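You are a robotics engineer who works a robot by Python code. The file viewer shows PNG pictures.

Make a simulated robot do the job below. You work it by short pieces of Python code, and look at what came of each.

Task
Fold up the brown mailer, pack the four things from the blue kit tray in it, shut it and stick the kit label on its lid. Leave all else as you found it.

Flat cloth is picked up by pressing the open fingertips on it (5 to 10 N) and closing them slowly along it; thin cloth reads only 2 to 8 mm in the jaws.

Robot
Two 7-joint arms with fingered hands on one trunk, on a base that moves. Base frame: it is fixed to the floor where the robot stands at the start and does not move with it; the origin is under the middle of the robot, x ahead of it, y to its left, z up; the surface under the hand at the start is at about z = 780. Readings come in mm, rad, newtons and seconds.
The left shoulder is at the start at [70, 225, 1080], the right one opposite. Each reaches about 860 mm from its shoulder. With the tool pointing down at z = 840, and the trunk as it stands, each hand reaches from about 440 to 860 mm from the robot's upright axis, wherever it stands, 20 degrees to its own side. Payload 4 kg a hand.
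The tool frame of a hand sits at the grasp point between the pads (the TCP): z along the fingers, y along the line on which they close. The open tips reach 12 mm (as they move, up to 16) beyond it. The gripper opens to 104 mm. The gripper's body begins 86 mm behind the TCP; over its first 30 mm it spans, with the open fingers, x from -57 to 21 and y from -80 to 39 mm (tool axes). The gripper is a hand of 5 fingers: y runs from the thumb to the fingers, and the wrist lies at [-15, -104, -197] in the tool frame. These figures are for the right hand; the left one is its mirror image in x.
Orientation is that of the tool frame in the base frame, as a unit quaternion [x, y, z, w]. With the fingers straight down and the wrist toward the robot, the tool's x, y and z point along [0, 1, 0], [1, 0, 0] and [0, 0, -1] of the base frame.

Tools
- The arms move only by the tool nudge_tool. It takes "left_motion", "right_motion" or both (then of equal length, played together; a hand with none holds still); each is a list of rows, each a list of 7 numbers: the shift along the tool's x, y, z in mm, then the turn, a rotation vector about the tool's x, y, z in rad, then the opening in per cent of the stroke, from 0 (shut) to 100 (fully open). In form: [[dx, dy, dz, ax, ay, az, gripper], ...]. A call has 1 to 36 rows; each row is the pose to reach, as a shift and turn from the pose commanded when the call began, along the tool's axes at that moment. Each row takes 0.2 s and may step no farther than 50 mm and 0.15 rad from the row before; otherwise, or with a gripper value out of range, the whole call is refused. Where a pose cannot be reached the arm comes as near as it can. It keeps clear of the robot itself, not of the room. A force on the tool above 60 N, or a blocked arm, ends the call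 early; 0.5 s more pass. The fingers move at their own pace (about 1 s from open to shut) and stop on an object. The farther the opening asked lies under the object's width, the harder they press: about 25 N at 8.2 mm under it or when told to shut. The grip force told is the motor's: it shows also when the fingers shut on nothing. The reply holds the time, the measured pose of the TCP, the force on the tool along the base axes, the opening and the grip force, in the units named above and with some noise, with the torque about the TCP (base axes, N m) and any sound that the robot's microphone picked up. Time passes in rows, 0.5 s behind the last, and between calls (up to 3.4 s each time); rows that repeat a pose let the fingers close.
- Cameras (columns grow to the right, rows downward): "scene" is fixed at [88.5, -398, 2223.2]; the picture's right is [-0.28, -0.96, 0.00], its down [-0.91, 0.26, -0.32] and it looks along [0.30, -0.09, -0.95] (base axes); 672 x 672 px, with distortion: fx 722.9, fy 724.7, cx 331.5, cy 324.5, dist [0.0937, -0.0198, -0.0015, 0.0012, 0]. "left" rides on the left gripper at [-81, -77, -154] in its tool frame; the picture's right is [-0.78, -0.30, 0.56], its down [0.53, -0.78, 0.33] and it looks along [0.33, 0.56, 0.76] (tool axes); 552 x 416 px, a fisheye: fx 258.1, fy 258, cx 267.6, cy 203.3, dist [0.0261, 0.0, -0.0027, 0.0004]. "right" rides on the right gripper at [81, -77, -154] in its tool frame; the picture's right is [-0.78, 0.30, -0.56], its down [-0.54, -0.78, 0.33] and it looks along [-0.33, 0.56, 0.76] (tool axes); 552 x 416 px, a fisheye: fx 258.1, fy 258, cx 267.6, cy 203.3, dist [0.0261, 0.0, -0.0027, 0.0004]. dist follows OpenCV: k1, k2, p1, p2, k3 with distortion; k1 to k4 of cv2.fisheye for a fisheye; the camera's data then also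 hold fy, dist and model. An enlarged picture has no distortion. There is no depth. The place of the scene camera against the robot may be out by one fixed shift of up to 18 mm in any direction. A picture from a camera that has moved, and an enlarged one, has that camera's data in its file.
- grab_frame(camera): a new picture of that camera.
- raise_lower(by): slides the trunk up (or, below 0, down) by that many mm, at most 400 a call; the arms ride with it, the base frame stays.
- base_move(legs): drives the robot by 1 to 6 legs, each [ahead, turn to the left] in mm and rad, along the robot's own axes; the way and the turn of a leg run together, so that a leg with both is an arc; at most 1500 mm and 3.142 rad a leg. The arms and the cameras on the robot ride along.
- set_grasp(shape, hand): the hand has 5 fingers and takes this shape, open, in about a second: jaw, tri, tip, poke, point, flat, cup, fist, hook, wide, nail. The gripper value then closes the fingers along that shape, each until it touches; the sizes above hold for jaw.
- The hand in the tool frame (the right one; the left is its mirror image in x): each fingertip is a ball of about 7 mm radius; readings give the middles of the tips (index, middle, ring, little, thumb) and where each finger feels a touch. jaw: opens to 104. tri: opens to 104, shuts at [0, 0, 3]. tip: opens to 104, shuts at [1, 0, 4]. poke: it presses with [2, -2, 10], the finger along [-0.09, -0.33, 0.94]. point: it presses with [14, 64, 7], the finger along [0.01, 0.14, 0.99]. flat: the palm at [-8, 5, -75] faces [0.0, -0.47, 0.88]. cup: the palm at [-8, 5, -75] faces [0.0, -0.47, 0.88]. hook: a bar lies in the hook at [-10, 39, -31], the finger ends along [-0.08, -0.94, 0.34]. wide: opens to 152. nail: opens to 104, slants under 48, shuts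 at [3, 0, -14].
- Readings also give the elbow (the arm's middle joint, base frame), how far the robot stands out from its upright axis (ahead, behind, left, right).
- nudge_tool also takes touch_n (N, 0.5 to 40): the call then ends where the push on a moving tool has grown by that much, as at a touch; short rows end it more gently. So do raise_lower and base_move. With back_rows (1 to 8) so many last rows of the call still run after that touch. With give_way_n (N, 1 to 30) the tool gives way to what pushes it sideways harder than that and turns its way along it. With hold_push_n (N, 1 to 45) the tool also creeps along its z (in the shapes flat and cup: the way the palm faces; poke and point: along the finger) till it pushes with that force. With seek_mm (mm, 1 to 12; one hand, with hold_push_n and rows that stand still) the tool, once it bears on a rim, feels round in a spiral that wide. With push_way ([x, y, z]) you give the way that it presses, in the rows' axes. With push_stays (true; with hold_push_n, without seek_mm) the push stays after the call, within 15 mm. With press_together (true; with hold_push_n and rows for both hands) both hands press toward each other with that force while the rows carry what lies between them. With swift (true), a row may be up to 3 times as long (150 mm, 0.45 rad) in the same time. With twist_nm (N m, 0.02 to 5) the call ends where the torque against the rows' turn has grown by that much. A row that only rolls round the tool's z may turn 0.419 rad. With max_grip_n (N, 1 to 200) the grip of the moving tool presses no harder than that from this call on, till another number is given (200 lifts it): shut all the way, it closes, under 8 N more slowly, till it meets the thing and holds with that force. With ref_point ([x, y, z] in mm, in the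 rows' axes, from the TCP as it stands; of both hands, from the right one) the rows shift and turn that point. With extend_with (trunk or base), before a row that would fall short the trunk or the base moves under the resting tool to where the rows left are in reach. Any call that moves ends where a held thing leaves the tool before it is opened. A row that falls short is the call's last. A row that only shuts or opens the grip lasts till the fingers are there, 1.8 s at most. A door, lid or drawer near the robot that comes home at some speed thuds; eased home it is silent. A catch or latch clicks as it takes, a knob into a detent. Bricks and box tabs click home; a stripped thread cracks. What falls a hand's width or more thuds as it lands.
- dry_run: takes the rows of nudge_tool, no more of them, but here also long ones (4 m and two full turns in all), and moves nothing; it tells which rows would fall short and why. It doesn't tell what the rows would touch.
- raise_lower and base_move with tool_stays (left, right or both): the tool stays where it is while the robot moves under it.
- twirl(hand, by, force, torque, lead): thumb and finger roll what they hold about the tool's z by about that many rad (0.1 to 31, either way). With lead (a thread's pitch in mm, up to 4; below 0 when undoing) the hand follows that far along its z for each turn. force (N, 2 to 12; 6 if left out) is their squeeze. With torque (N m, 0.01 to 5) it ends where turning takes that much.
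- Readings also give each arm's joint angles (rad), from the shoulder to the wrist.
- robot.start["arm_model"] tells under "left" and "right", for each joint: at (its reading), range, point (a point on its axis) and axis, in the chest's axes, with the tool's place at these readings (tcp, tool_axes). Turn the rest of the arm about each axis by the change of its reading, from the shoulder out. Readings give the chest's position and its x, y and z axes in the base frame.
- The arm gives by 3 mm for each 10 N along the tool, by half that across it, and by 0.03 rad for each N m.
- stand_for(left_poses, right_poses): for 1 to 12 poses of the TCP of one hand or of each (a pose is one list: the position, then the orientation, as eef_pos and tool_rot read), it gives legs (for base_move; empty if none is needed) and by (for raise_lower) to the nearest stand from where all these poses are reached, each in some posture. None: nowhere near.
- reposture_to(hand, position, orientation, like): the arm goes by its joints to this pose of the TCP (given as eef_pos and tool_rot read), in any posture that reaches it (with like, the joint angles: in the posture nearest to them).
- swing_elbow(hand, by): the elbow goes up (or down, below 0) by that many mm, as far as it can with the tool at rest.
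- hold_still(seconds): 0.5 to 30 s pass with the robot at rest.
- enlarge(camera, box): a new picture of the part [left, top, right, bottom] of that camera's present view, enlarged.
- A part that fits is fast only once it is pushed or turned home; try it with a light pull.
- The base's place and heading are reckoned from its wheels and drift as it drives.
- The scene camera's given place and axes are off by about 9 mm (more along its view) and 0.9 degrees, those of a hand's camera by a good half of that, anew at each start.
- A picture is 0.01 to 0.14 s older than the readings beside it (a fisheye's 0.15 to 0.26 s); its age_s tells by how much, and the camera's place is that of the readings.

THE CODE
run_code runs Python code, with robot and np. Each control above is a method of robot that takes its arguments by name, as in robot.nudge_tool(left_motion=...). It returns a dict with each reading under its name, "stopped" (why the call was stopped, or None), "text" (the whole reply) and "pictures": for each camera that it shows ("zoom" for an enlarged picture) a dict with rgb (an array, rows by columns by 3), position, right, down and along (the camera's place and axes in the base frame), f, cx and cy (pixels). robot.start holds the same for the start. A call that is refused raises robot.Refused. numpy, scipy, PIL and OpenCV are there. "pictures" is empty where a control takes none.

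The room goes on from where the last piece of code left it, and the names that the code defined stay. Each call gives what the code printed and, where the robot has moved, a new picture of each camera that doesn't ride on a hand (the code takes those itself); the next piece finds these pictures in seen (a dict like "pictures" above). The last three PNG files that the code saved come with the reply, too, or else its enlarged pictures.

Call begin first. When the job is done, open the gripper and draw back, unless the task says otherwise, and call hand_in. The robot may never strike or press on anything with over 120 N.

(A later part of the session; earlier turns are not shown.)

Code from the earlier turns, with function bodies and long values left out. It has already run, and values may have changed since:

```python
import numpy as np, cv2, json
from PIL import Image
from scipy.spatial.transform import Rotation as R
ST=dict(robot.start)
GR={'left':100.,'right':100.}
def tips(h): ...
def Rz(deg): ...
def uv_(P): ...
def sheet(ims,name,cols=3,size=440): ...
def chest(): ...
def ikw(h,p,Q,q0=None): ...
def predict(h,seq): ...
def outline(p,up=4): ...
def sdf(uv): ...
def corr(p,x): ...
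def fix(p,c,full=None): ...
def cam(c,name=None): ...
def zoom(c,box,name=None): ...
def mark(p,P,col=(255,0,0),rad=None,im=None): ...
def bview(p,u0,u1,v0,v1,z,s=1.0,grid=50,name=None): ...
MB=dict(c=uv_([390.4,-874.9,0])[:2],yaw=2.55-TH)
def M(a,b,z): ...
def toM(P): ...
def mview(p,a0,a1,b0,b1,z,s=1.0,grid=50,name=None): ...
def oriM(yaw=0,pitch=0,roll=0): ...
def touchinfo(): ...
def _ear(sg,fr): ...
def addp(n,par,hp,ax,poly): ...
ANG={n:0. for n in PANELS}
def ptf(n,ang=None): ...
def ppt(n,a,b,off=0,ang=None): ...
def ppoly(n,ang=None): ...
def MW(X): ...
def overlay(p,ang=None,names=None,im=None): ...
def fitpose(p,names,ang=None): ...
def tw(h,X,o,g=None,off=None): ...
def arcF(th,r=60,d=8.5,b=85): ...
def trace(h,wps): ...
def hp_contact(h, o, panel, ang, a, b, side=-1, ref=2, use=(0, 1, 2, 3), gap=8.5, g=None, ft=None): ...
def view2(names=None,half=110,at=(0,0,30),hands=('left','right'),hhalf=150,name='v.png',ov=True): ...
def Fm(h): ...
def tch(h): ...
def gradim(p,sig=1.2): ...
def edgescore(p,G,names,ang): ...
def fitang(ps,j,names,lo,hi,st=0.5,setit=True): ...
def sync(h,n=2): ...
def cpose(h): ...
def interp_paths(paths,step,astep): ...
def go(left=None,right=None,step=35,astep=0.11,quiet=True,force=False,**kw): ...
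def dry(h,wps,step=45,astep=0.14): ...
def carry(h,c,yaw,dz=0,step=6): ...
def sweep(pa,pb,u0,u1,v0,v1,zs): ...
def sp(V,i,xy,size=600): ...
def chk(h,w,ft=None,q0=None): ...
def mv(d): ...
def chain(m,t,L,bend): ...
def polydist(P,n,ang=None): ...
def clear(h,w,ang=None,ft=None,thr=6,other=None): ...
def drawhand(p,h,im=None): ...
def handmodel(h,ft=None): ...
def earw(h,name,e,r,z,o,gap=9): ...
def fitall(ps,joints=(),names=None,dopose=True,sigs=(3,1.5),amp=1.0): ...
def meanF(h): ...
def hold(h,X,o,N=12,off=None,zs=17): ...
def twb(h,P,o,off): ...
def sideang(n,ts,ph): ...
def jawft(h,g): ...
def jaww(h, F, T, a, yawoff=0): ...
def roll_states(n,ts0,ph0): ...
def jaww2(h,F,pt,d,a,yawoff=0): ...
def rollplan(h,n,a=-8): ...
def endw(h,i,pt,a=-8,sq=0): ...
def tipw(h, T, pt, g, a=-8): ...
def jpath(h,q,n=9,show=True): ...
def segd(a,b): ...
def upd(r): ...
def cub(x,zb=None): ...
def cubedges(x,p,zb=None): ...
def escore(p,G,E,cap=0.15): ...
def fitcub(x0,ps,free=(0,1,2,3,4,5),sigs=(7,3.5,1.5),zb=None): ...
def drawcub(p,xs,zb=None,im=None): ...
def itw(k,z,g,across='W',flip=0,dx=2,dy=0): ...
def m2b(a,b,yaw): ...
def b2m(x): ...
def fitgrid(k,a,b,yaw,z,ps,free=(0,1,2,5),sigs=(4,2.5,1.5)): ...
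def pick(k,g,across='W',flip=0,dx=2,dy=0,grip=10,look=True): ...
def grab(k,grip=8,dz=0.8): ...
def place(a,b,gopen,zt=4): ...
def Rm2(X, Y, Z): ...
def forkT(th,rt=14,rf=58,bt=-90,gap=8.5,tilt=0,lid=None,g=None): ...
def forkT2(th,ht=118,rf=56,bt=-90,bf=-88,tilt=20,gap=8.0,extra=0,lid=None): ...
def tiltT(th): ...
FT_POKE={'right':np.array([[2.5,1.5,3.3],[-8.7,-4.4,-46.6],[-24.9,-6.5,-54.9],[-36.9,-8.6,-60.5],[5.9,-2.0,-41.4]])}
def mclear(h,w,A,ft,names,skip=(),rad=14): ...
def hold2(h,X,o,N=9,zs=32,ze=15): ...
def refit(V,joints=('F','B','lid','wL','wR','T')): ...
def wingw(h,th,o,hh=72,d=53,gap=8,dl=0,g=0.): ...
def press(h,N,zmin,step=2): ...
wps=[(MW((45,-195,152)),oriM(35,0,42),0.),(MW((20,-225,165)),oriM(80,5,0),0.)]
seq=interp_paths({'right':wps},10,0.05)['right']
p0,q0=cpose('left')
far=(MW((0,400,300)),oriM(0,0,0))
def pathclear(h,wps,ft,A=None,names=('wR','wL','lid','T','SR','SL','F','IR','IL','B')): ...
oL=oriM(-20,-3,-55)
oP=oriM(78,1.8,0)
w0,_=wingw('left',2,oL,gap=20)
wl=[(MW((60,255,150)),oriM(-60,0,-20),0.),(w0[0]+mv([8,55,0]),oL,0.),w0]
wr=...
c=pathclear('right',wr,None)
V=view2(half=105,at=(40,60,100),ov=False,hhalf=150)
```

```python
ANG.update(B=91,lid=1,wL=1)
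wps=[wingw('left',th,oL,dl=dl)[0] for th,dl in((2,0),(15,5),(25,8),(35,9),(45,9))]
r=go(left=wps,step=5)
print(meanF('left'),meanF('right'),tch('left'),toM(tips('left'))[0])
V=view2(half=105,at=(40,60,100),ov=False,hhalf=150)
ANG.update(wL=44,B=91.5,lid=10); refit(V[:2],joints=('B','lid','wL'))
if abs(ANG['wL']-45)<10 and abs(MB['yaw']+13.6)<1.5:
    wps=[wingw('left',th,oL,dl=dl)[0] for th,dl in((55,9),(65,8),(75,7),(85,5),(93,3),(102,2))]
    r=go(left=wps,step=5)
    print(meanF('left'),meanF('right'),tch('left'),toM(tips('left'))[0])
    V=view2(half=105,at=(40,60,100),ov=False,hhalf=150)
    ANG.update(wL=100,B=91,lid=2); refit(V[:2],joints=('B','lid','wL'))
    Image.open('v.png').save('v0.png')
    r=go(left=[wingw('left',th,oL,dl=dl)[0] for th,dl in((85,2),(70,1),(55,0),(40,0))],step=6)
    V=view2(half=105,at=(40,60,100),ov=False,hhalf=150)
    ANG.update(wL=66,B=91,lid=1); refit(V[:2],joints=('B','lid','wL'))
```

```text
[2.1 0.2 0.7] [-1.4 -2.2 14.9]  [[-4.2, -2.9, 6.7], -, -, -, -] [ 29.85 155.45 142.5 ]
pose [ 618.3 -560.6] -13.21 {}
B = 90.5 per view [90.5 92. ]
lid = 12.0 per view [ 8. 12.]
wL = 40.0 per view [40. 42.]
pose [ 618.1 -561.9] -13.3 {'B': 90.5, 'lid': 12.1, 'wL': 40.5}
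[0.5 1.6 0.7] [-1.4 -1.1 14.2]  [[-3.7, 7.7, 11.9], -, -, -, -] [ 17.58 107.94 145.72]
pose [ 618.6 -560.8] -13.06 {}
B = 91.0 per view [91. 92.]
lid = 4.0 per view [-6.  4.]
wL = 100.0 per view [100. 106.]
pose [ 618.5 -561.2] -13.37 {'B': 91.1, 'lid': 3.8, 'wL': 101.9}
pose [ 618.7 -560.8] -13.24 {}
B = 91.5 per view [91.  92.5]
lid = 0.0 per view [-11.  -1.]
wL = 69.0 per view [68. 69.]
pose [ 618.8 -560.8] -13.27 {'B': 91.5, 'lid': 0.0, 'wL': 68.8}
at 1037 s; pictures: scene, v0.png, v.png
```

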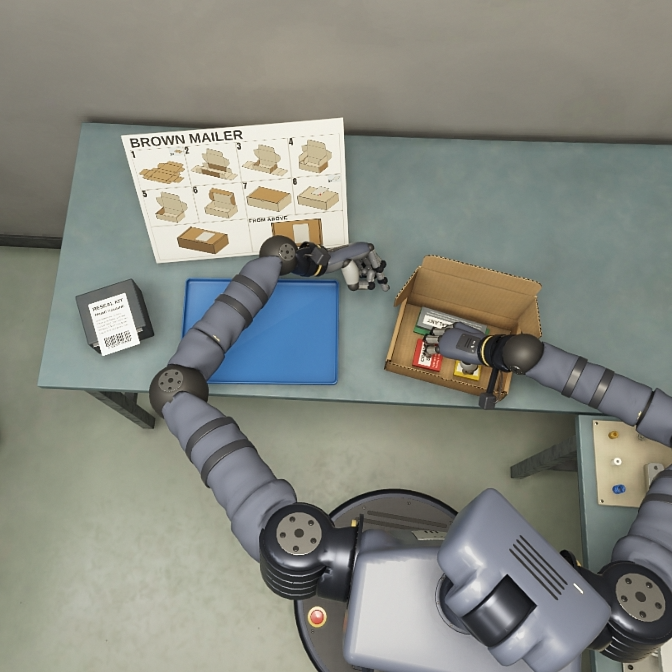

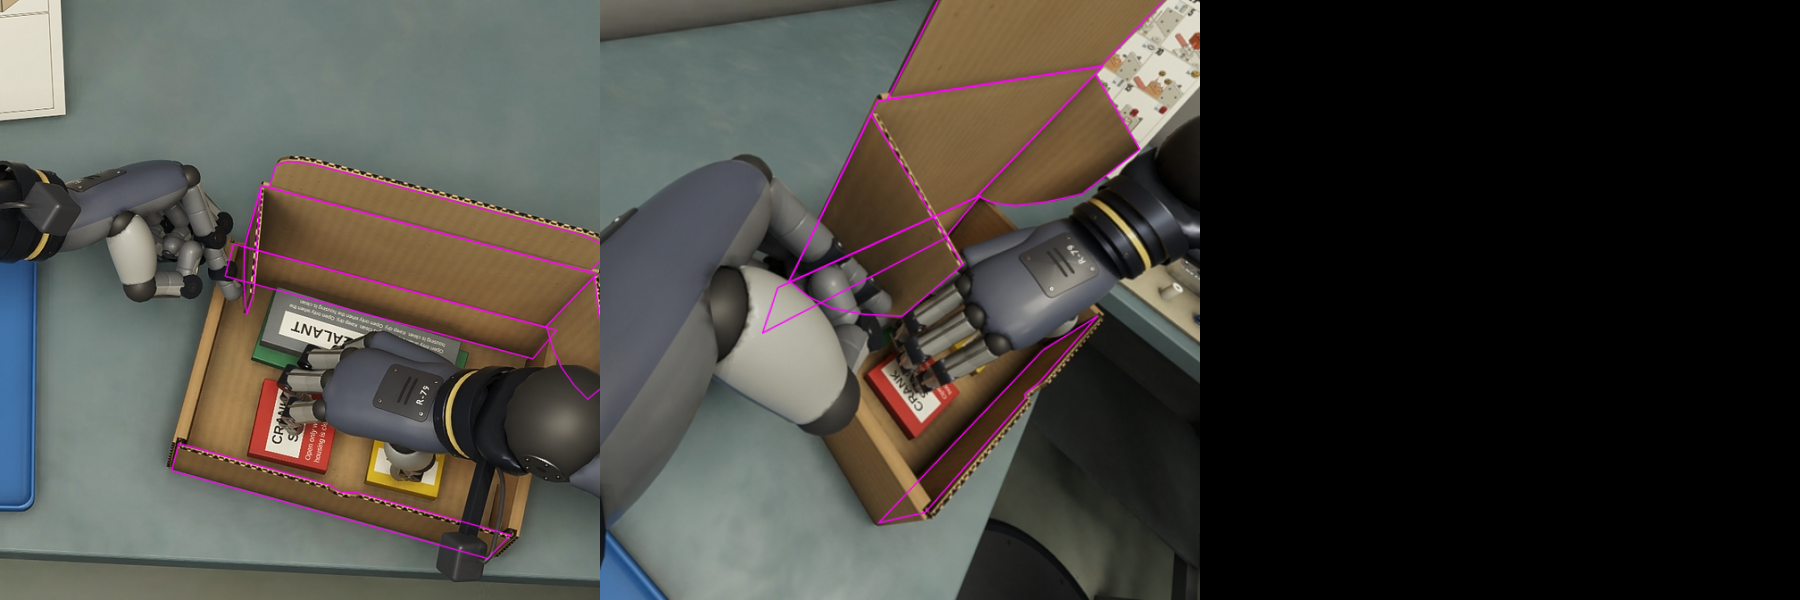

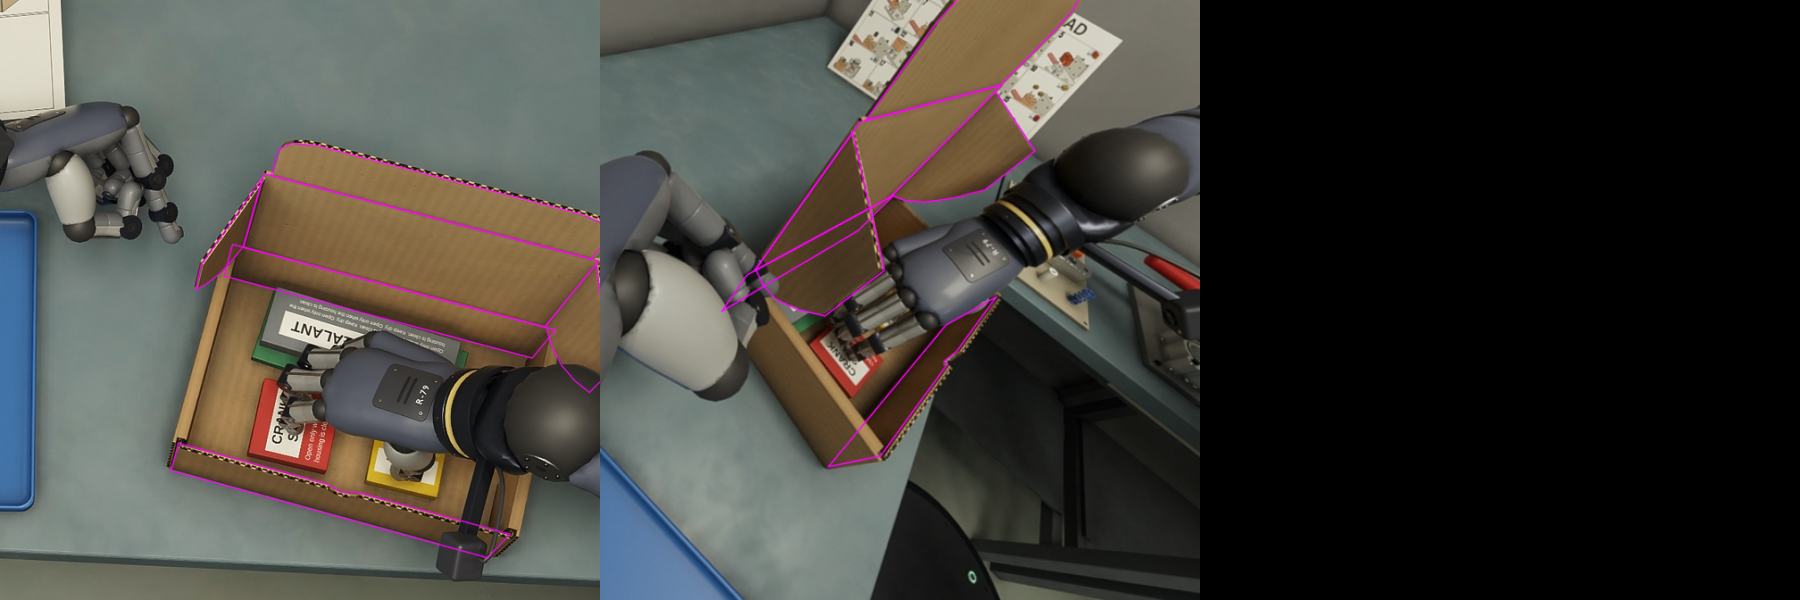

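```python
go(left=[(MW((20,215,165)),oriM(-45,0,-30),0.)],step=20)
p0,q0=cpose('right'); go(right=[(p0+[0,0,15],q0,64.)],step=5)
wr=[(p0+mv([-5,0,100]),q0,64.),(MW((-50,-10,230)),oriM(60,5,0),64.),(MW((-10,-10,335)),oriM(15,15,0),64.)]
print(pathclear('right',wr,None)); trace('right',wr)
def pinT(al,pt,r=38,b=-5,dz=0,g=0.,lam=None,yaw=0):
    # al: absolute lean of T (deg forward); lid kept at its angle
    A=dict(ANG)
    if lam is not None: A['lid']=lam-A['B']
    A['T']=al-(A['B']+A['lid']-90)
    X=ppt('T',304.5+r,b,0,A)+[0,0,dz]; o=oriM(yaw,pt,0)
    return (MW(X)-o.apply([1,0,3.5]),o,g),A
trace('right',wr[-1:]+[pinT(al,pt)[0] for al,pt in((1.5,15),(10,38),(30,58),(52,80),(80,80),(102,80))])
```

```text
((23.7, 'wR:wrist'), (np.float64(0.0016453808097712426), np.float64(279.9997054065842), array([ 1.69,  0.44, -1.34,  2.12,  0.89, -1.68,  1.43])))
[ 587. -556.  856.] [ 1.24  0.59 -1.56  1.82  1.26 -0.8  -0.  ] 0.0 [ 404. -932. 1086.] [ 554. -662. 1050.]
[ 585. -556.  898.] [ 1.31  0.6  -1.52  1.87  1.31 -0.86  0.03] 0.0 [ 407. -937. 1106.] [ 551. -662. 1092.]
[ 579. -557.  936.] [ 1.36  0.63 -1.49  1.97  1.25 -0.92  0.24] 0.0 [ 405. -945. 1122.] [ 532. -662. 1127.]
[ 574. -558.  973.] [ 1.41  0.65 -1.45  2.05  1.2  -0.99  0.42] 0.0 [ 404. -950. 1139.] [ 514. -660. 1163.]
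[ 568. -559. 1010.] [ 1.48  0.66 -1.4   2.11  1.18 -1.07  0.59] 0.0 [ 405. -952. 1156.] [ 496. -658. 1198.]
[ 574. -561. 1028.] [ 1.51  0.64 -1.39  2.14  1.09 -1.15  0.77] 0.0 [ 408. -948. 1165.] [ 485. -651. 1212.]
[ 581. -562. 1045.] [ 1.54  0.62 -1.38  2.16  1.02 -1.24  0.93] 0.0 [ 414. -942. 1174.] [ 475. -642. 1226.]
[ 587. -564. 1063.] [ 1.58  0.58 -1.37  2.17  0.97 -1.34  1.08] 0.0 [ 420. -933. 1185.] [ 467. -631. 1239.]
[ 594. -565. 1080.] [ 1.61  0.54 -1.36  2.17  0.93 -1.45  1.21] 0.0 [ 428. -922. 1196.] [ 461. -618. 1252.]
[ 600. -567. 1098.] [ 1.65  0.49 -1.35  2.15  0.91 -1.56  1.32] 0.0 [ 436. -908. 1208.] [ 457. -603. 1266.]
[ 607. -568. 1115.] [ 1.69  0.44 -1.35  2.12  0.9  -1.67  1.43] 0.0 [ 443. -893. 1221.] [ 455. -588. 1279.]
[ 592. -558.  851.] [ 1.2   0.6  -1.55  1.86  1.06 -0.79  0.23] 0.0 [ 398. -936. 1078.] [ 539. -662. 1042.]
[ 594. -560.  889.] [ 1.23  0.62 -1.5   1.96  0.93 -0.89  0.47] 0.0 [ 397. -942. 1086.] [ 522. -658. 1077.]
[ 596. -561.  926.] [ 1.26  0.62 -1.44  2.05  0.85 -1.02  0.67] 0.0 [ 399. -942. 1096.] [ 507. -651. 1111.]
[ 598. -563.  964.] [ 1.3   0.61 -1.39  2.11  0.8  -1.16  0.85] 0.0 [ 406. -939. 1107.] [ 493. -642. 1144.]
[ 600. -564. 1002.] [ 1.36  0.57 -1.34  2.15  0.78 -1.31  1.  ] 0.0 [ 416. -930. 1122.] [ 480. -631. 1178.]
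[ 603. -565. 1040.] [ 1.42  0.53 -1.3   2.16  0.78 -1.47  1.13] 0.0 [ 428. -918. 1140.] [ 470. -618. 1212.]
[ 605. -567. 1078.] [ 1.49  0.47 -1.26  2.15  0.8  -1.62  1.25] 0.0 [ 440. -902. 1161.] [ 461. -604. 1245.]
[ 607. -568. 1115.] [ 1.57  0.41 -1.22  2.12  0.82 -1.77  1.35] 0.0 [ 451. -884. 1185.] [ 455. -588. 1279.]
[ 633. -573. 1093.] [ 1.54  0.39 -1.28  2.04  0.74 -1.76  1.38] 0.0 [ 454. -878. 1174.] [ 480. -579. 1257.]
[ 659. -578. 1071.] [ 1.51  0.36 -1.33  1.95  0.67 -1.75  1.42] 0.0 [ 457. -869. 1164.] [ 507. -571. 1235.]
[ 686. -583. 1049.] [ 1.48  0.32 -1.37  1.85  0.61 -1.73  1.45] 0.0 [ 461. -859. 1154.] [ 534. -562. 1212.]
[ 683. -582. 1049.] [ 1.48  0.33 -1.44  1.92  0.47 -1.74  1.52] 0.0 [ 460. -861. 1152.] [ 512. -557. 1190.]
[ 681. -582. 1048.] [ 1.47  0.33 -1.51  1.98  0.31 -1.77  1.59] 0.0 [ 460. -861. 1148.] [ 493. -553. 1166.]
[ 679. -581. 1048.] [ 1.46  0.33 -1.6   2.02  0.15 -1.8   1.64] 0.0 [ 460. -859. 1145.] [ 477. -549. 1139.]
[ 675. -580. 1046.] [ 1.46  0.31 -1.68  2.04  0.01 -1.84  1.69] 0.0 [ 461. -855. 1140.] [ 464. -546. 1113.]
[ 670. -579. 1044.] [ 1.45  0.3  -1.76  2.05 -0.13 -1.89  1.74] 0.0 [ 462. -850. 1136.] [ 454. -543. 1086.]
[ 666. -578. 1042.] [ 1.44  0.27 -1.85  2.04 -0.27 -1.94  1.77] 0.0 [ 464. -843. 1131.] [ 446. -542. 1058.]
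[ 662. -577. 1039.] [ 1.42  0.25 -1.94  2.   -0.43 -1.99  1.8 ] 0.0 [ 465. -835. 1122.] [ 442. -541. 1026.]
[ 659. -576. 1035.] [ 1.3   0.26 -1.92  1.95 -0.67 -1.98  1.73] 0.0 [ 456. -837. 1086.] [ 442. -541.  994.]
[ 655. -575. 1032.] [ 1.25  0.25 -1.96  1.88 -0.85 -1.99  1.73] 0.0 [ 451. -833. 1069.] [ 445. -541.  963.]
[ 648. -574. 1015.] [ 1.19  0.24 -1.95  1.86 -0.9  -1.99  1.73] 0.002 [ 445. -832. 1052.] [ 437. -540.  946.]
[ 648. -574. 1000.] [ 1.17  0.24 -1.97  1.83 -0.92 -1.99  1.75] 0.001 [ 442. -830. 1044.] [ 438. -540.  932.]
at 1040 s; pictures: scene
```

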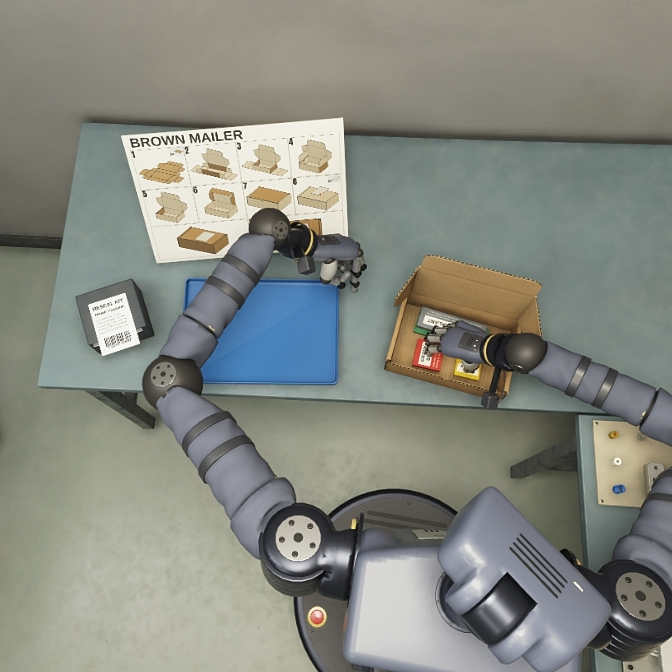

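```python
def pinT(al,pt,r=38,b=-5,dz=0,g=0.,lam=None,roll=0,h='right'):
    A=dict(ANG)
    if lam is not None: A['lid']=lam-A['B']
    A['T']=al-(A['B']+A['lid']-90)
    X=ppt('T',304.5+r,b,0,A)+[0,0,dz]; o=oriM(0,pt,roll)
    return (MW(X)-o.apply([1 if h=='right' else -1,0,3.5]),o,g),A
def tr2(h,wps,q=None):
    q=np.array(ST[h+'_joint angles']) if q is None else q; cur=cpose(h)
    for w in wps:
        for t in np.linspace(0,1,9)[1:]:
            p=cur[0]+(w[0]-cur[0])*t; Q=cur[1]*R.from_rotvec((cur[1].inv()*w[1]).as_rotvec()*t); q,e,pts=ikw(h,p,Q,q)
        cur=w; print(' ',toM(w[0]).round(),q,round(e,3),pts[3].round(),pts[5].round())
for h,ro,pre in (('right',20,wr),('left',0,[(MW((-20,150,330)),oriM(-20,10,0),0.)]),('left',-15,[(MW((-20,150,330)),oriM(-20,10,0),0.)])):
    print(h,ro); tr2(h,pre+[pinT(al,pt,roll=ro,h=h,b=0)[0] for al,pt in((1.5,15),(10,38),(30,58),(52,80),(80,80),(102,80))])
```

```text
right 20
  [-34.  -3. 118.] [ 1.31  0.6  -1.52  1.87  1.31 -0.86  0.03] 0.001 [ 407. -937. 1106.] [ 551. -662. 1092.]
  [-50. -10. 230.] [ 1.47  0.66 -1.4   2.12  1.17 -1.08  0.59] 0.001 [ 404. -952. 1155.] [ 495. -658. 1197.]
  [-10. -10. 335.] [ 1.69  0.44 -1.34  2.12  0.89 -1.68  1.43] 0.0 [ 443. -893. 1219.] [ 455. -588. 1279.]
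  [ 70.  -2. 268.] [ 1.44  0.52 -1.37  1.98  0.62 -1.38  1.64] 0.002 [ 430. -916. 1145.] [ 524. -625. 1195.]
  [ 64.  -2. 267.] [ 1.36  0.53 -1.53  2.13  0.04 -1.43  1.78] 0.0 [ 424. -919. 1118.] [ 473. -612. 1125.]
  [ 51.  -2. 262.] [ 1.27  0.52 -1.72  2.14 -0.5  -1.51  1.86] 0.002 [ 419. -913. 1088.] [ 446. -606. 1049.]
  [ 39.  -2. 251.] [ 1.19  0.47 -1.9   1.97 -1.03 -1.6   1.96] 0.0 [ 417. -899. 1060.] [ 447. -606.  960.]
  [ 32.  -2. 235.] [ 1.16  0.45 -1.92  1.95 -1.06 -1.62  1.97] 0.0 [ 415. -895. 1050.] [ 440. -605.  943.]
  [ 32.  -2. 220.] [ 1.14  0.45 -1.94  1.92 -1.08 -1.63  2.  ] 0.0 [ 413. -892. 1043.] [ 440. -605.  929.]
left 0
  [-20. 150. 330.] [ 1.74  1.03 -1.39  2.15  1.29 -1.16  0.75] 0.0 [ 422.  -40. 1213.] [ 527. -322. 1286.]
  [ 70.   1. 269.] [ 1.64  0.4  -1.55  1.87  0.76 -1.42  1.42] 0.0 [ 529. -216. 1202.] [ 543. -526. 1213.]
  [ 63.   1. 268.] [ 1.57  0.43 -1.7   2.08  0.19 -1.51  1.68] 0.0 [ 528. -207. 1176.] [ 486. -513. 1139.]
  [ 50.   1. 262.] [ 1.48  0.39 -1.9   2.11 -0.33 -1.67  1.83] 0.002 [ 528. -216. 1144.] [ 454. -505. 1059.]
  [ 39.   1. 251.] [ 1.38  0.31 -2.1   1.95 -0.82 -1.86  1.95] 0.0 [ 527. -240. 1108.] [ 453. -505.  963.]
  [ 31.   1. 235.] [ 1.34  0.3  -2.13  1.94 -0.85 -1.88  1.96] 0.0 [ 525. -243. 1097.] [ 446. -504.  946.]
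  [ 31.   1. 220.] [ 1.32  0.29 -2.14  1.9  -0.87 -1.89  1.98] 0.0 [ 523. -246. 1088.] [ 446. -504.  932.]
left -15
  [-20. 150. 330.] [ 1.74  1.03 -1.39  2.15  1.29 -1.16  0.75] 0.0 [ 422.  -40. 1213.] [ 527. -322. 1286.]
  [ 70.   2. 268.] [ 1.55  0.54 -1.47  1.93  0.75 -1.19  1.46] 0.0 [ 516. -170. 1173.] [ 557. -477. 1202.]
  [ 63.   2. 267.] [ 1.4   0.6  -1.55  2.12  0.1  -1.21  1.68] 0.0 [ 505. -154. 1130.] [ 504. -465. 1130.]
  [ 50.   2. 262.] [ 1.23  0.61 -1.65  2.15 -0.52 -1.25  1.82] 0.002 [ 491. -149. 1082.] [ 475. -458. 1053.]
  [ 39.   2. 251.] [ 1.09  0.57 -1.76  1.98 -1.14 -1.33  2.02] 0.0 [ 478. -158. 1041.] [ 476. -458.  961.]
  [ 32.   2. 235.] [ 1.05  0.57 -1.78  1.97 -1.18 -1.35  2.03] 0.0 [ 474. -158. 1033.] [ 468. -456.  945.]
  [ 32.   2. 220.] [ 1.03  0.56 -1.8   1.93 -1.21 -1.36  2.06] 0.0 [ 472. -161. 1027.] [ 469. -456.  930.]
at 1040 s; pictures: none, as the robot has not moved
```

```python
go(right=wr[:2],step=25)
upd(robot.set_grasp(shape='tip',hand='right')); GR['right']=100.
go(right=[(MW((-10,-10,335)),oriM(10,12,15),30.)],step=25)
V=view2(half=120,at=(40,0,160),ov=False,hhalf=200); refit(V)
print(ST['right_fingertips'])
w,A=pinT(1.5,10,roll=15,b=0,g=30.)
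go(right=[(w[0]+[0,0,55],w[1],30.)],step=20)
print(toM(tips('right')).round(),ppt('T',373,0))
V=view2(half=120,at=(70,0,260),ov=True,hhalf=120,name='v2.png')
```

```text
pose [ 618.7 -560.5] -13.2 {}
B = 83.5 per view [91. 87. 81.]
lid = 12.031543119600475 per view [ 0.53 11.03 10.03]
wL = 70.81796713167871 per view [86.82 68.82 72.82]
wR = 75.05488238299827 per view [83.05 72.05 68.05]
T = -5.0 per view [-7. -4. -7.]
pose [ 618.7 -560.5] -13.18 {'F': 91.6, 'B': 83.5, 'lid': 12.0, 'wL': 71.0, 'wR': 75.2, 'T': -5.1}
[[-0.4, 22.2, 4.4], [-8.9, -3.6, -46.8], [-25.1, -6.9, -54.5], [-36.6, -8.4, -62.4], [0.5, -23.8, 2.7]]
[[ 93.  -3. 324.]
 [ 59. -25. 366.]
 [ 55. -43. 368.]
 [ 53. -56. 373.]
 [ 47.  -3. 318.]] [ 71.5    0.   294.82]
at 1048 s; pictures: scene, v.png, v2.png
```

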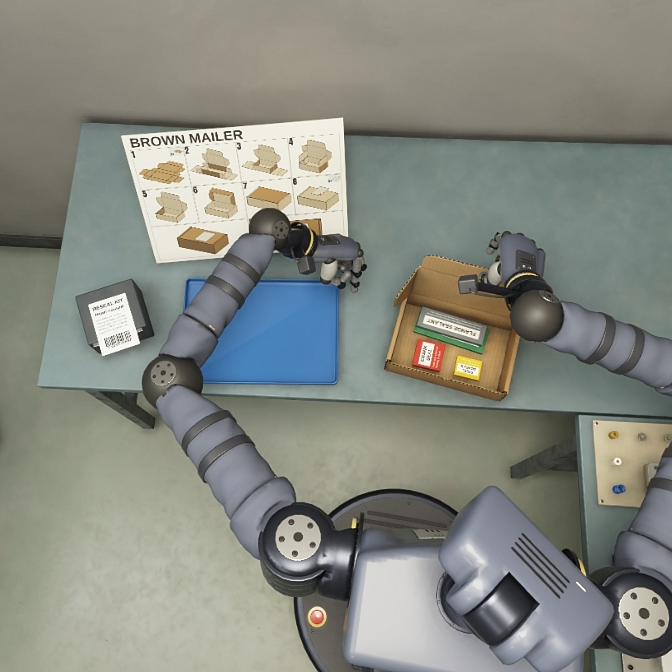

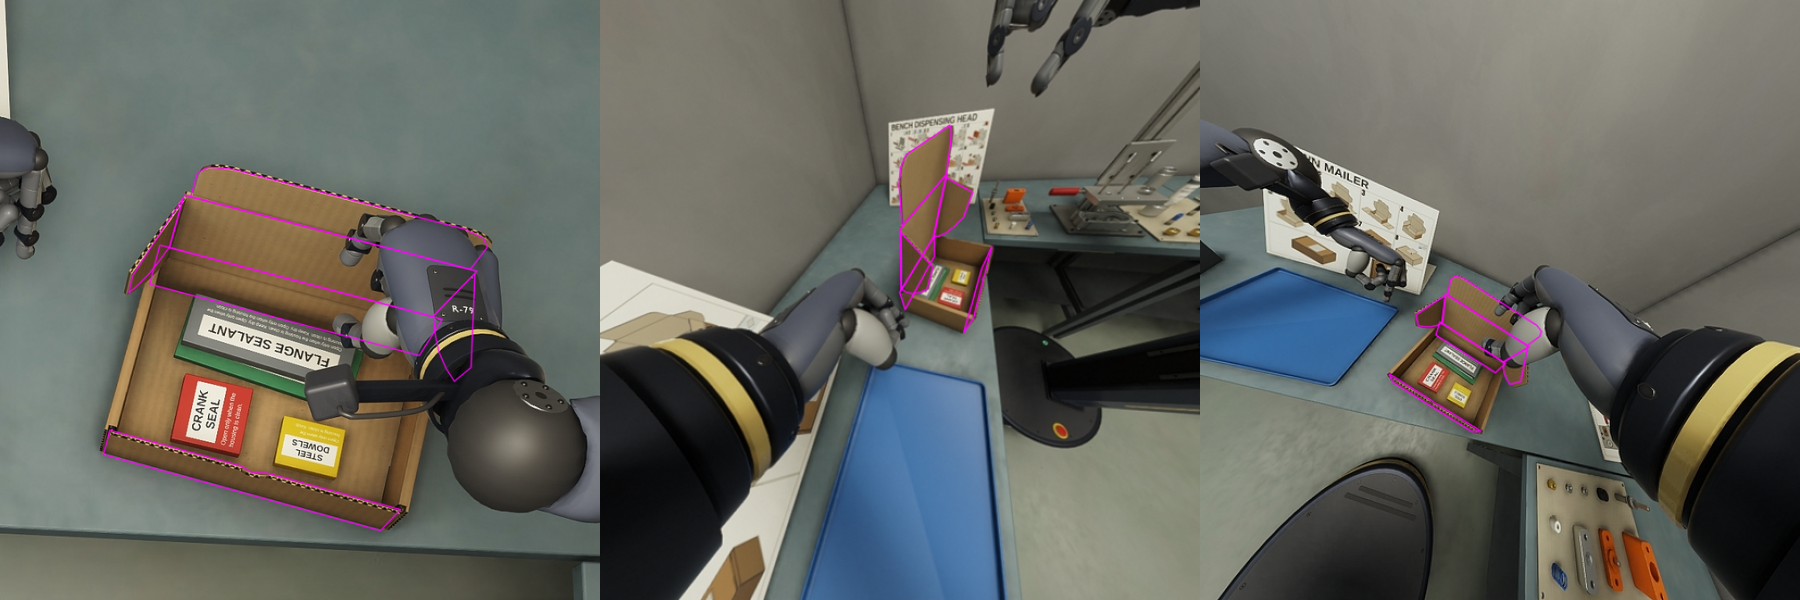

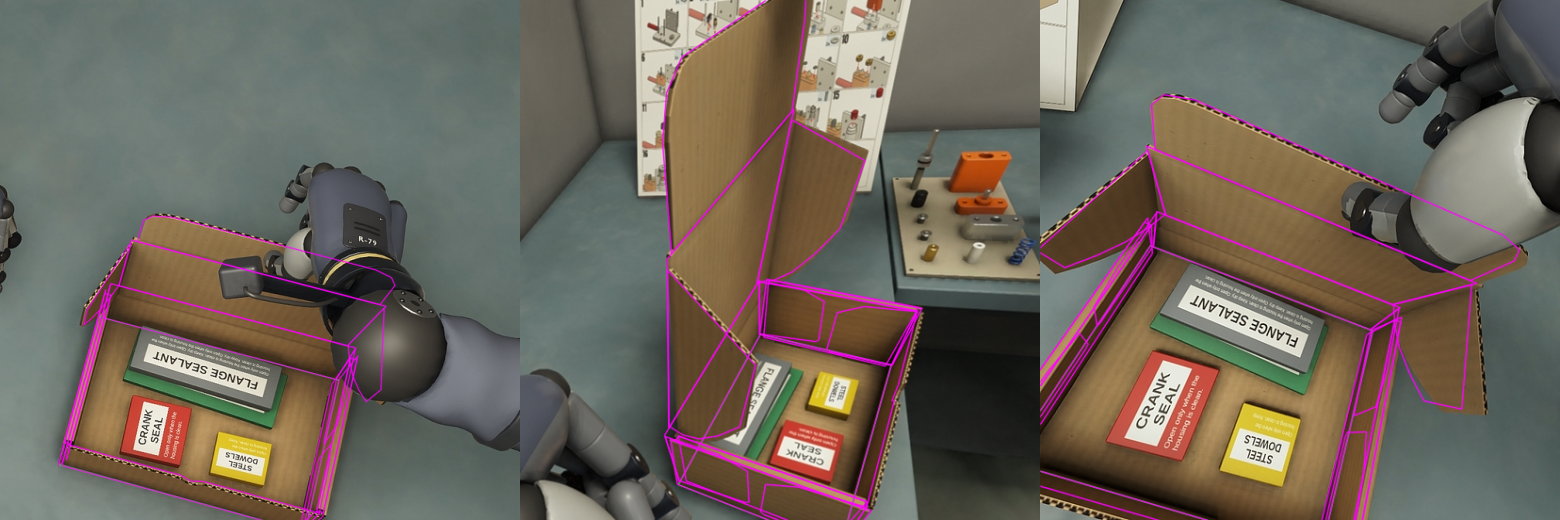

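```python
ANG.update(B=91.2,lid=0.6,T=0,wR=65,wL=69)
fitall(V,joints=('lid','T','wR','wL'),names=['B','lid','wR','T','wL'],dopose=False,sigs=(1.5,),amp=0.4)
w,A=pinT(ANG['B']+ANG['lid']-90+ANG['T'],10,r=44,roll=12,b=0,g=30.)
go(right=[(w[0]+[0,0,35],w[1],30.)],step=10)
r=go(right=[w],step=5,touch_n=1.5)
print(toM(tips('right')).round(),tch('right'))
V=view2(half=60,at=(70,0,280),ov=False,hhalf=60,name='v2.png')
```

```text
pose [ 618.7 -560.5] -13.18 {'lid': 0.3, 'T': 0.2, 'wR': 66.3, 'wL': 68.7}
[[ 96.  -3. 277.]
 [ 62. -23. 320.]
 [ 58. -40. 324.]
 [ 55. -53. 329.]
 [ 50.  -3. 271.]]
at 1051 s; pictures: scene, v2.png
```

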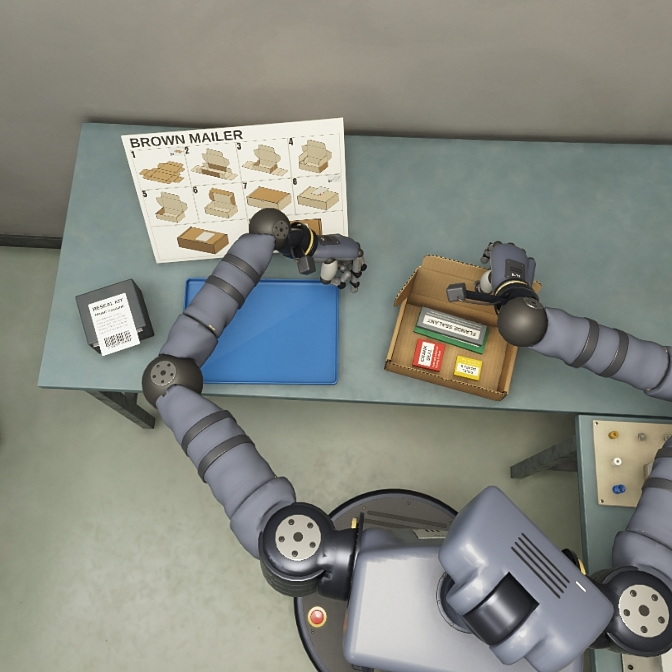

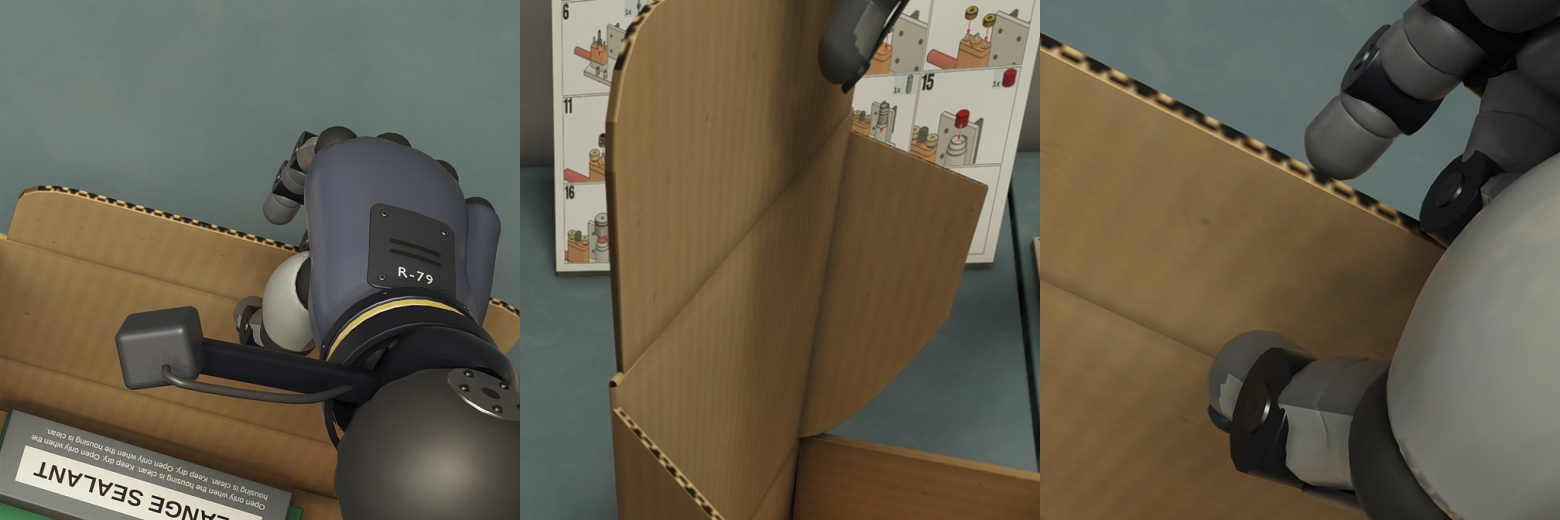

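```python
p0,q0=cpose('right'); p0=p0-[0,0,2]
go(right=[(p0,q0,30.)],step=2)
go(right=[(p0,q0,0.)],max_grip_n=22); go(right=[(p0,q0,0.)]*2)
print(ST['right_opening'],ST['right_gripper_force'],meanF('right'),toM(tips('right'))[[0,4]].round(1),tch('right'))
def Tstep(al,pt,dz=0,r=44,roll=12):
    w,A=pinT(al,pt,r=r,roll=roll,b=0,dz=dz); rr=go(right=[w],step=4,astep=0.06)
    print(al,pt,'F',meanF('right'),'Tq',Rz(-MB['yaw']).apply(uv_(ST['right_torque'])).round(2),toM(tips('right'))[[0,4]].round(1).tolist(),tch('right'))
ANG.update(B=91.2,lid=0.5)
Tstep(3,22); Tstep(8,34,dz=-0.5); 
V=view2(half=110,at=(50,0,200),ov=False,hhalf=130,name='v2.png')
fitang(V[1:],'T',['T'],-5,30,setit=False)
```

```text
0.0 22.0 [-0.   0.5 -0.3] [[ 76.8   1.2 273.1]
 [ 64.3  -1.5 271.3]]  [[1.9, 0.1, 4.0], -, -, -, [-0.4, -3.6, 3.0]]
3 22 F [0.1 0.2 0.2] Tq [ 0.01  0.11 -0.01] [[75.4, 0.6, 275.2], [63.5, -2.1, 270.9]]  [[2.5, -0.6, 3.4], -, -, -, [0.0, -3.4, 4.2]]
8 34 F [-0.6  0.3  0.3] Tq [0.05 0.17 0.01] [[69.6, 1.4, 274.1], [58.8, -1.3, 267.5]]  [[1.7, 0.3, 3.3], -, -, -, [0.7, -2.0, 3.9]]
T = 13.0 per view [12.5 13. ]
at 1057 s; pictures: scene, v2.png
```

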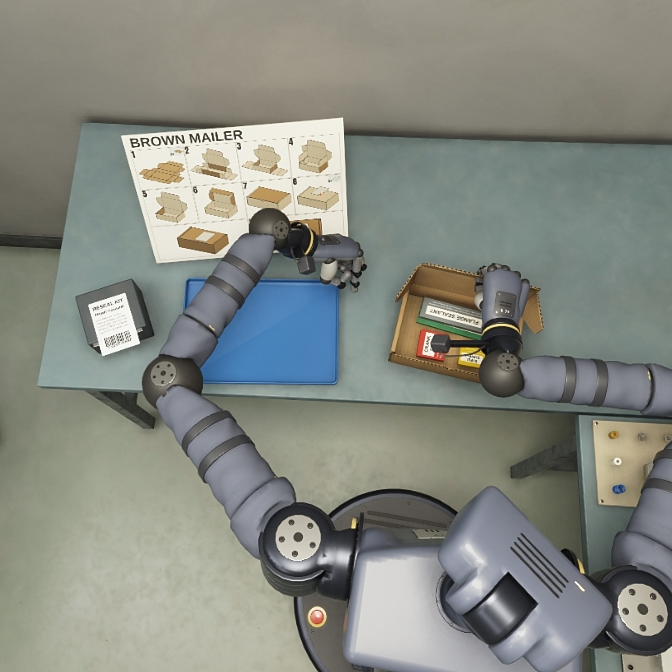

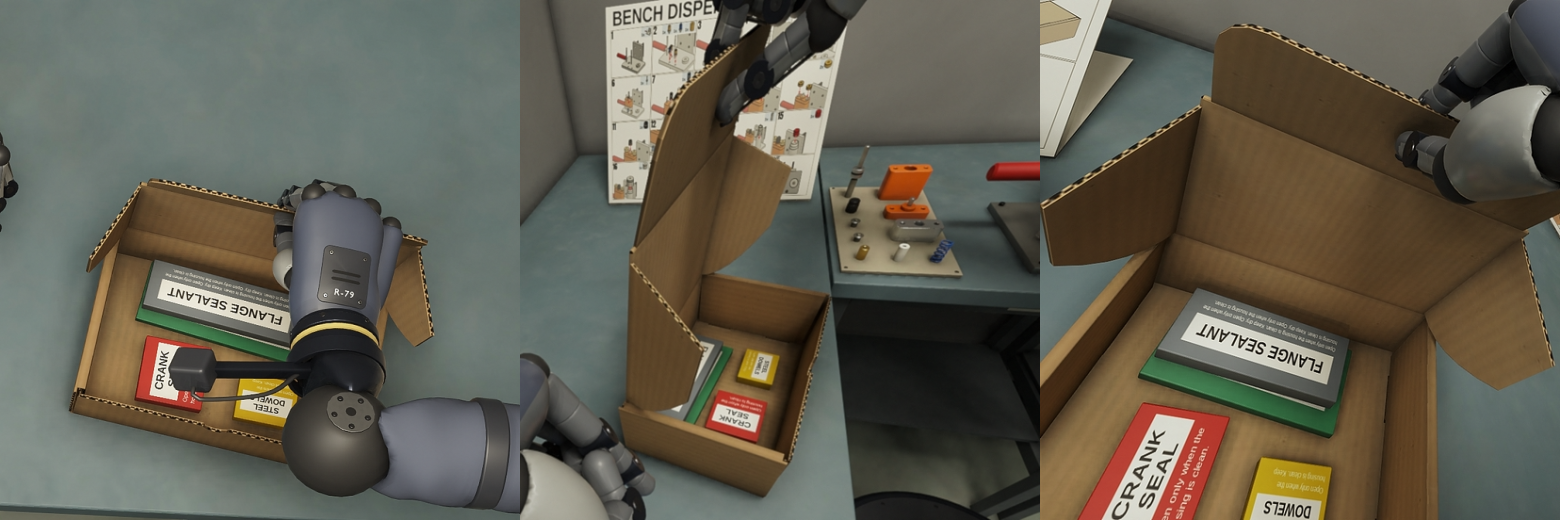

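```python
def gridfit(V,du=(0,),dv=(0,),dy=(0,),names=('F','IL','IR','SR','SL','base')):
    MB0=dict(MB); best=None; Gs=[tuple(g*3/1.2 for g in gradim(p,3)) for p in V]
    for a in du:
      for b in dv:
        for y in dy:
            MB['c']=MB0['c']+Rz(MB0['yaw']).apply([a,b,0])[:2]; MB['yaw']=MB0['yaw']+y
            s=sum(edgescore(p,G,names,ANG) for p,G in zip(V,Gs))
            if best is None or s>best[0]: best=(s,MB['c'].copy(),MB['yaw'])
    MB['c'],MB['yaw']=best[1],best[2]; fitall(V,names=list(names))
def fitlid(V,lo,hi,Tlo,Thi,show=True):
    fitang(V,'lid',['lid','wL','wR'],lo,hi); fitang(V,'T',['T'],Tlo,Thi,st=1)
    fitall(V,joints=('lid','T','wL','wR'),names=['lid','T','wL','wR'],dopose=False,sigs=(1.5,),amp=0.4)
    if show: sheet([overlay(p,names=['B','lid','wR','T','F','wL']) for p in V],'v.png',len(V),600)
gridfit(V,du=(0,6,12,18,24),dv=(-5,0,5),dy=(-2,0,2)); fitlid(V,-3,15,0,30)
print(toM(tips('right'))[[0,4]].round(1), ppt('T',304.5+44,0))
```

```text
pose [ 642.4 -568.4] -11.92 {}
lid = 7.5 per view [7.  7.5 6.5]
T = 8.0 per view [ 7. 10.  5.]
pose [ 642.4 -568.4] -11.92 {'lid': 7.2, 'T': 8.6, 'wL': 70.3, 'wR': 64.4}
[[ 44.7   2.7 274.1]
 [ 33.9   0.2 267.5]] [ 41.4    0.   267.93]
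at 1057 s; pictures: v.png
```

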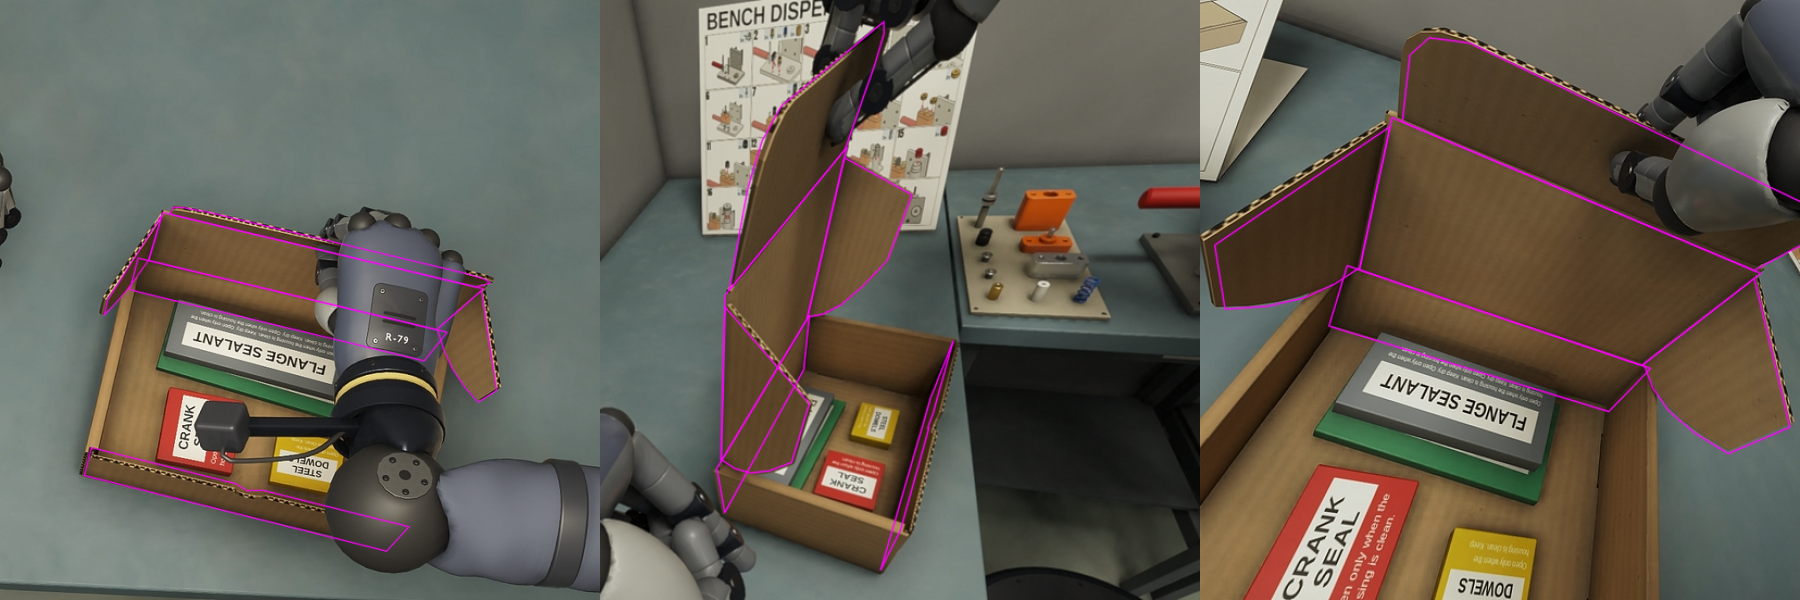

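```python
ANG.update(lid=6)
print(toM(cpose('right')[0]),toM(pinT(17,34,r=46,roll=12,b=2)[0][0]))
def Tstep(al,pt,dz=0,r=46,roll=12,b=2):
    w,A=pinT(al,pt,r=r,roll=roll,b=b,dz=dz); rr=go(right=[w],step=4,astep=0.06)
    print(al,pt,'F',meanF('right'),'Tq',Rz(-MB['yaw']).apply(uv_(ST['right_torque'])).round(2),toM(tips('right'))[[0,4]].round(1).tolist(),tch('right'))
Tstep(21,39,dz=-2); 
ANG.update(lid=5); Tstep(33,49,dz=-2); 
ANG.update(lid=4); Tstep(48,60,dz=-2)
V=view2(half=110,at=(50,0,200),ov=False,hhalf=130,name='v2.png')
gridfit(V,du=(-6,0,6,12),dv=(-5,0,5),dy=(-2,0,2)); fitlid(V,-3,15,20,60)
```

```text
[ 39.13  -0.31 273.15] [ 42.19   0.29 272.94]
21 39 F [-0.3  0.3 -0. ] Tq [ 0.03  0.24 -0.02] [[45.5, 2.3, 270.4], [35.4, -0.4, 262.9]]  [[2.3, 0.1, 2.2], -, -, -, [-0.4, -4.4, 4.2]]
33 49 F [-0.5  0.2 -0. ] Tq [-0.01  0.28  0.  ] [[40.2, 0.8, 268.5], [31.4, -1.8, 259.3]]  [[1.6, 0.1, 1.5], -, -, -, [-0.6, -3.9, 4.1]]
48 60 F [-0.9 -0.4  0.8] Tq [0.03 0.25 0.  ] [[33.0, 1.8, 261.6], [26.2, -0.8, 251.0]]  [[2.6, -0.2, 2.2], -, -, -, [-0.1, -3.0, 4.6]]
pose [ 658.3 -571.6] -10.45 {}
lid = 12.0 per view [11.  12.  12.5]
T = 28.0 per view [30. 31. 31.]
pose [ 658.3 -571.6] -10.45 {'lid': 11.2, 'T': 29.5, 'wL': 69.2, 'wR': 65.9}
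at 1063 s; pictures: scene, v2.png, v.png
```

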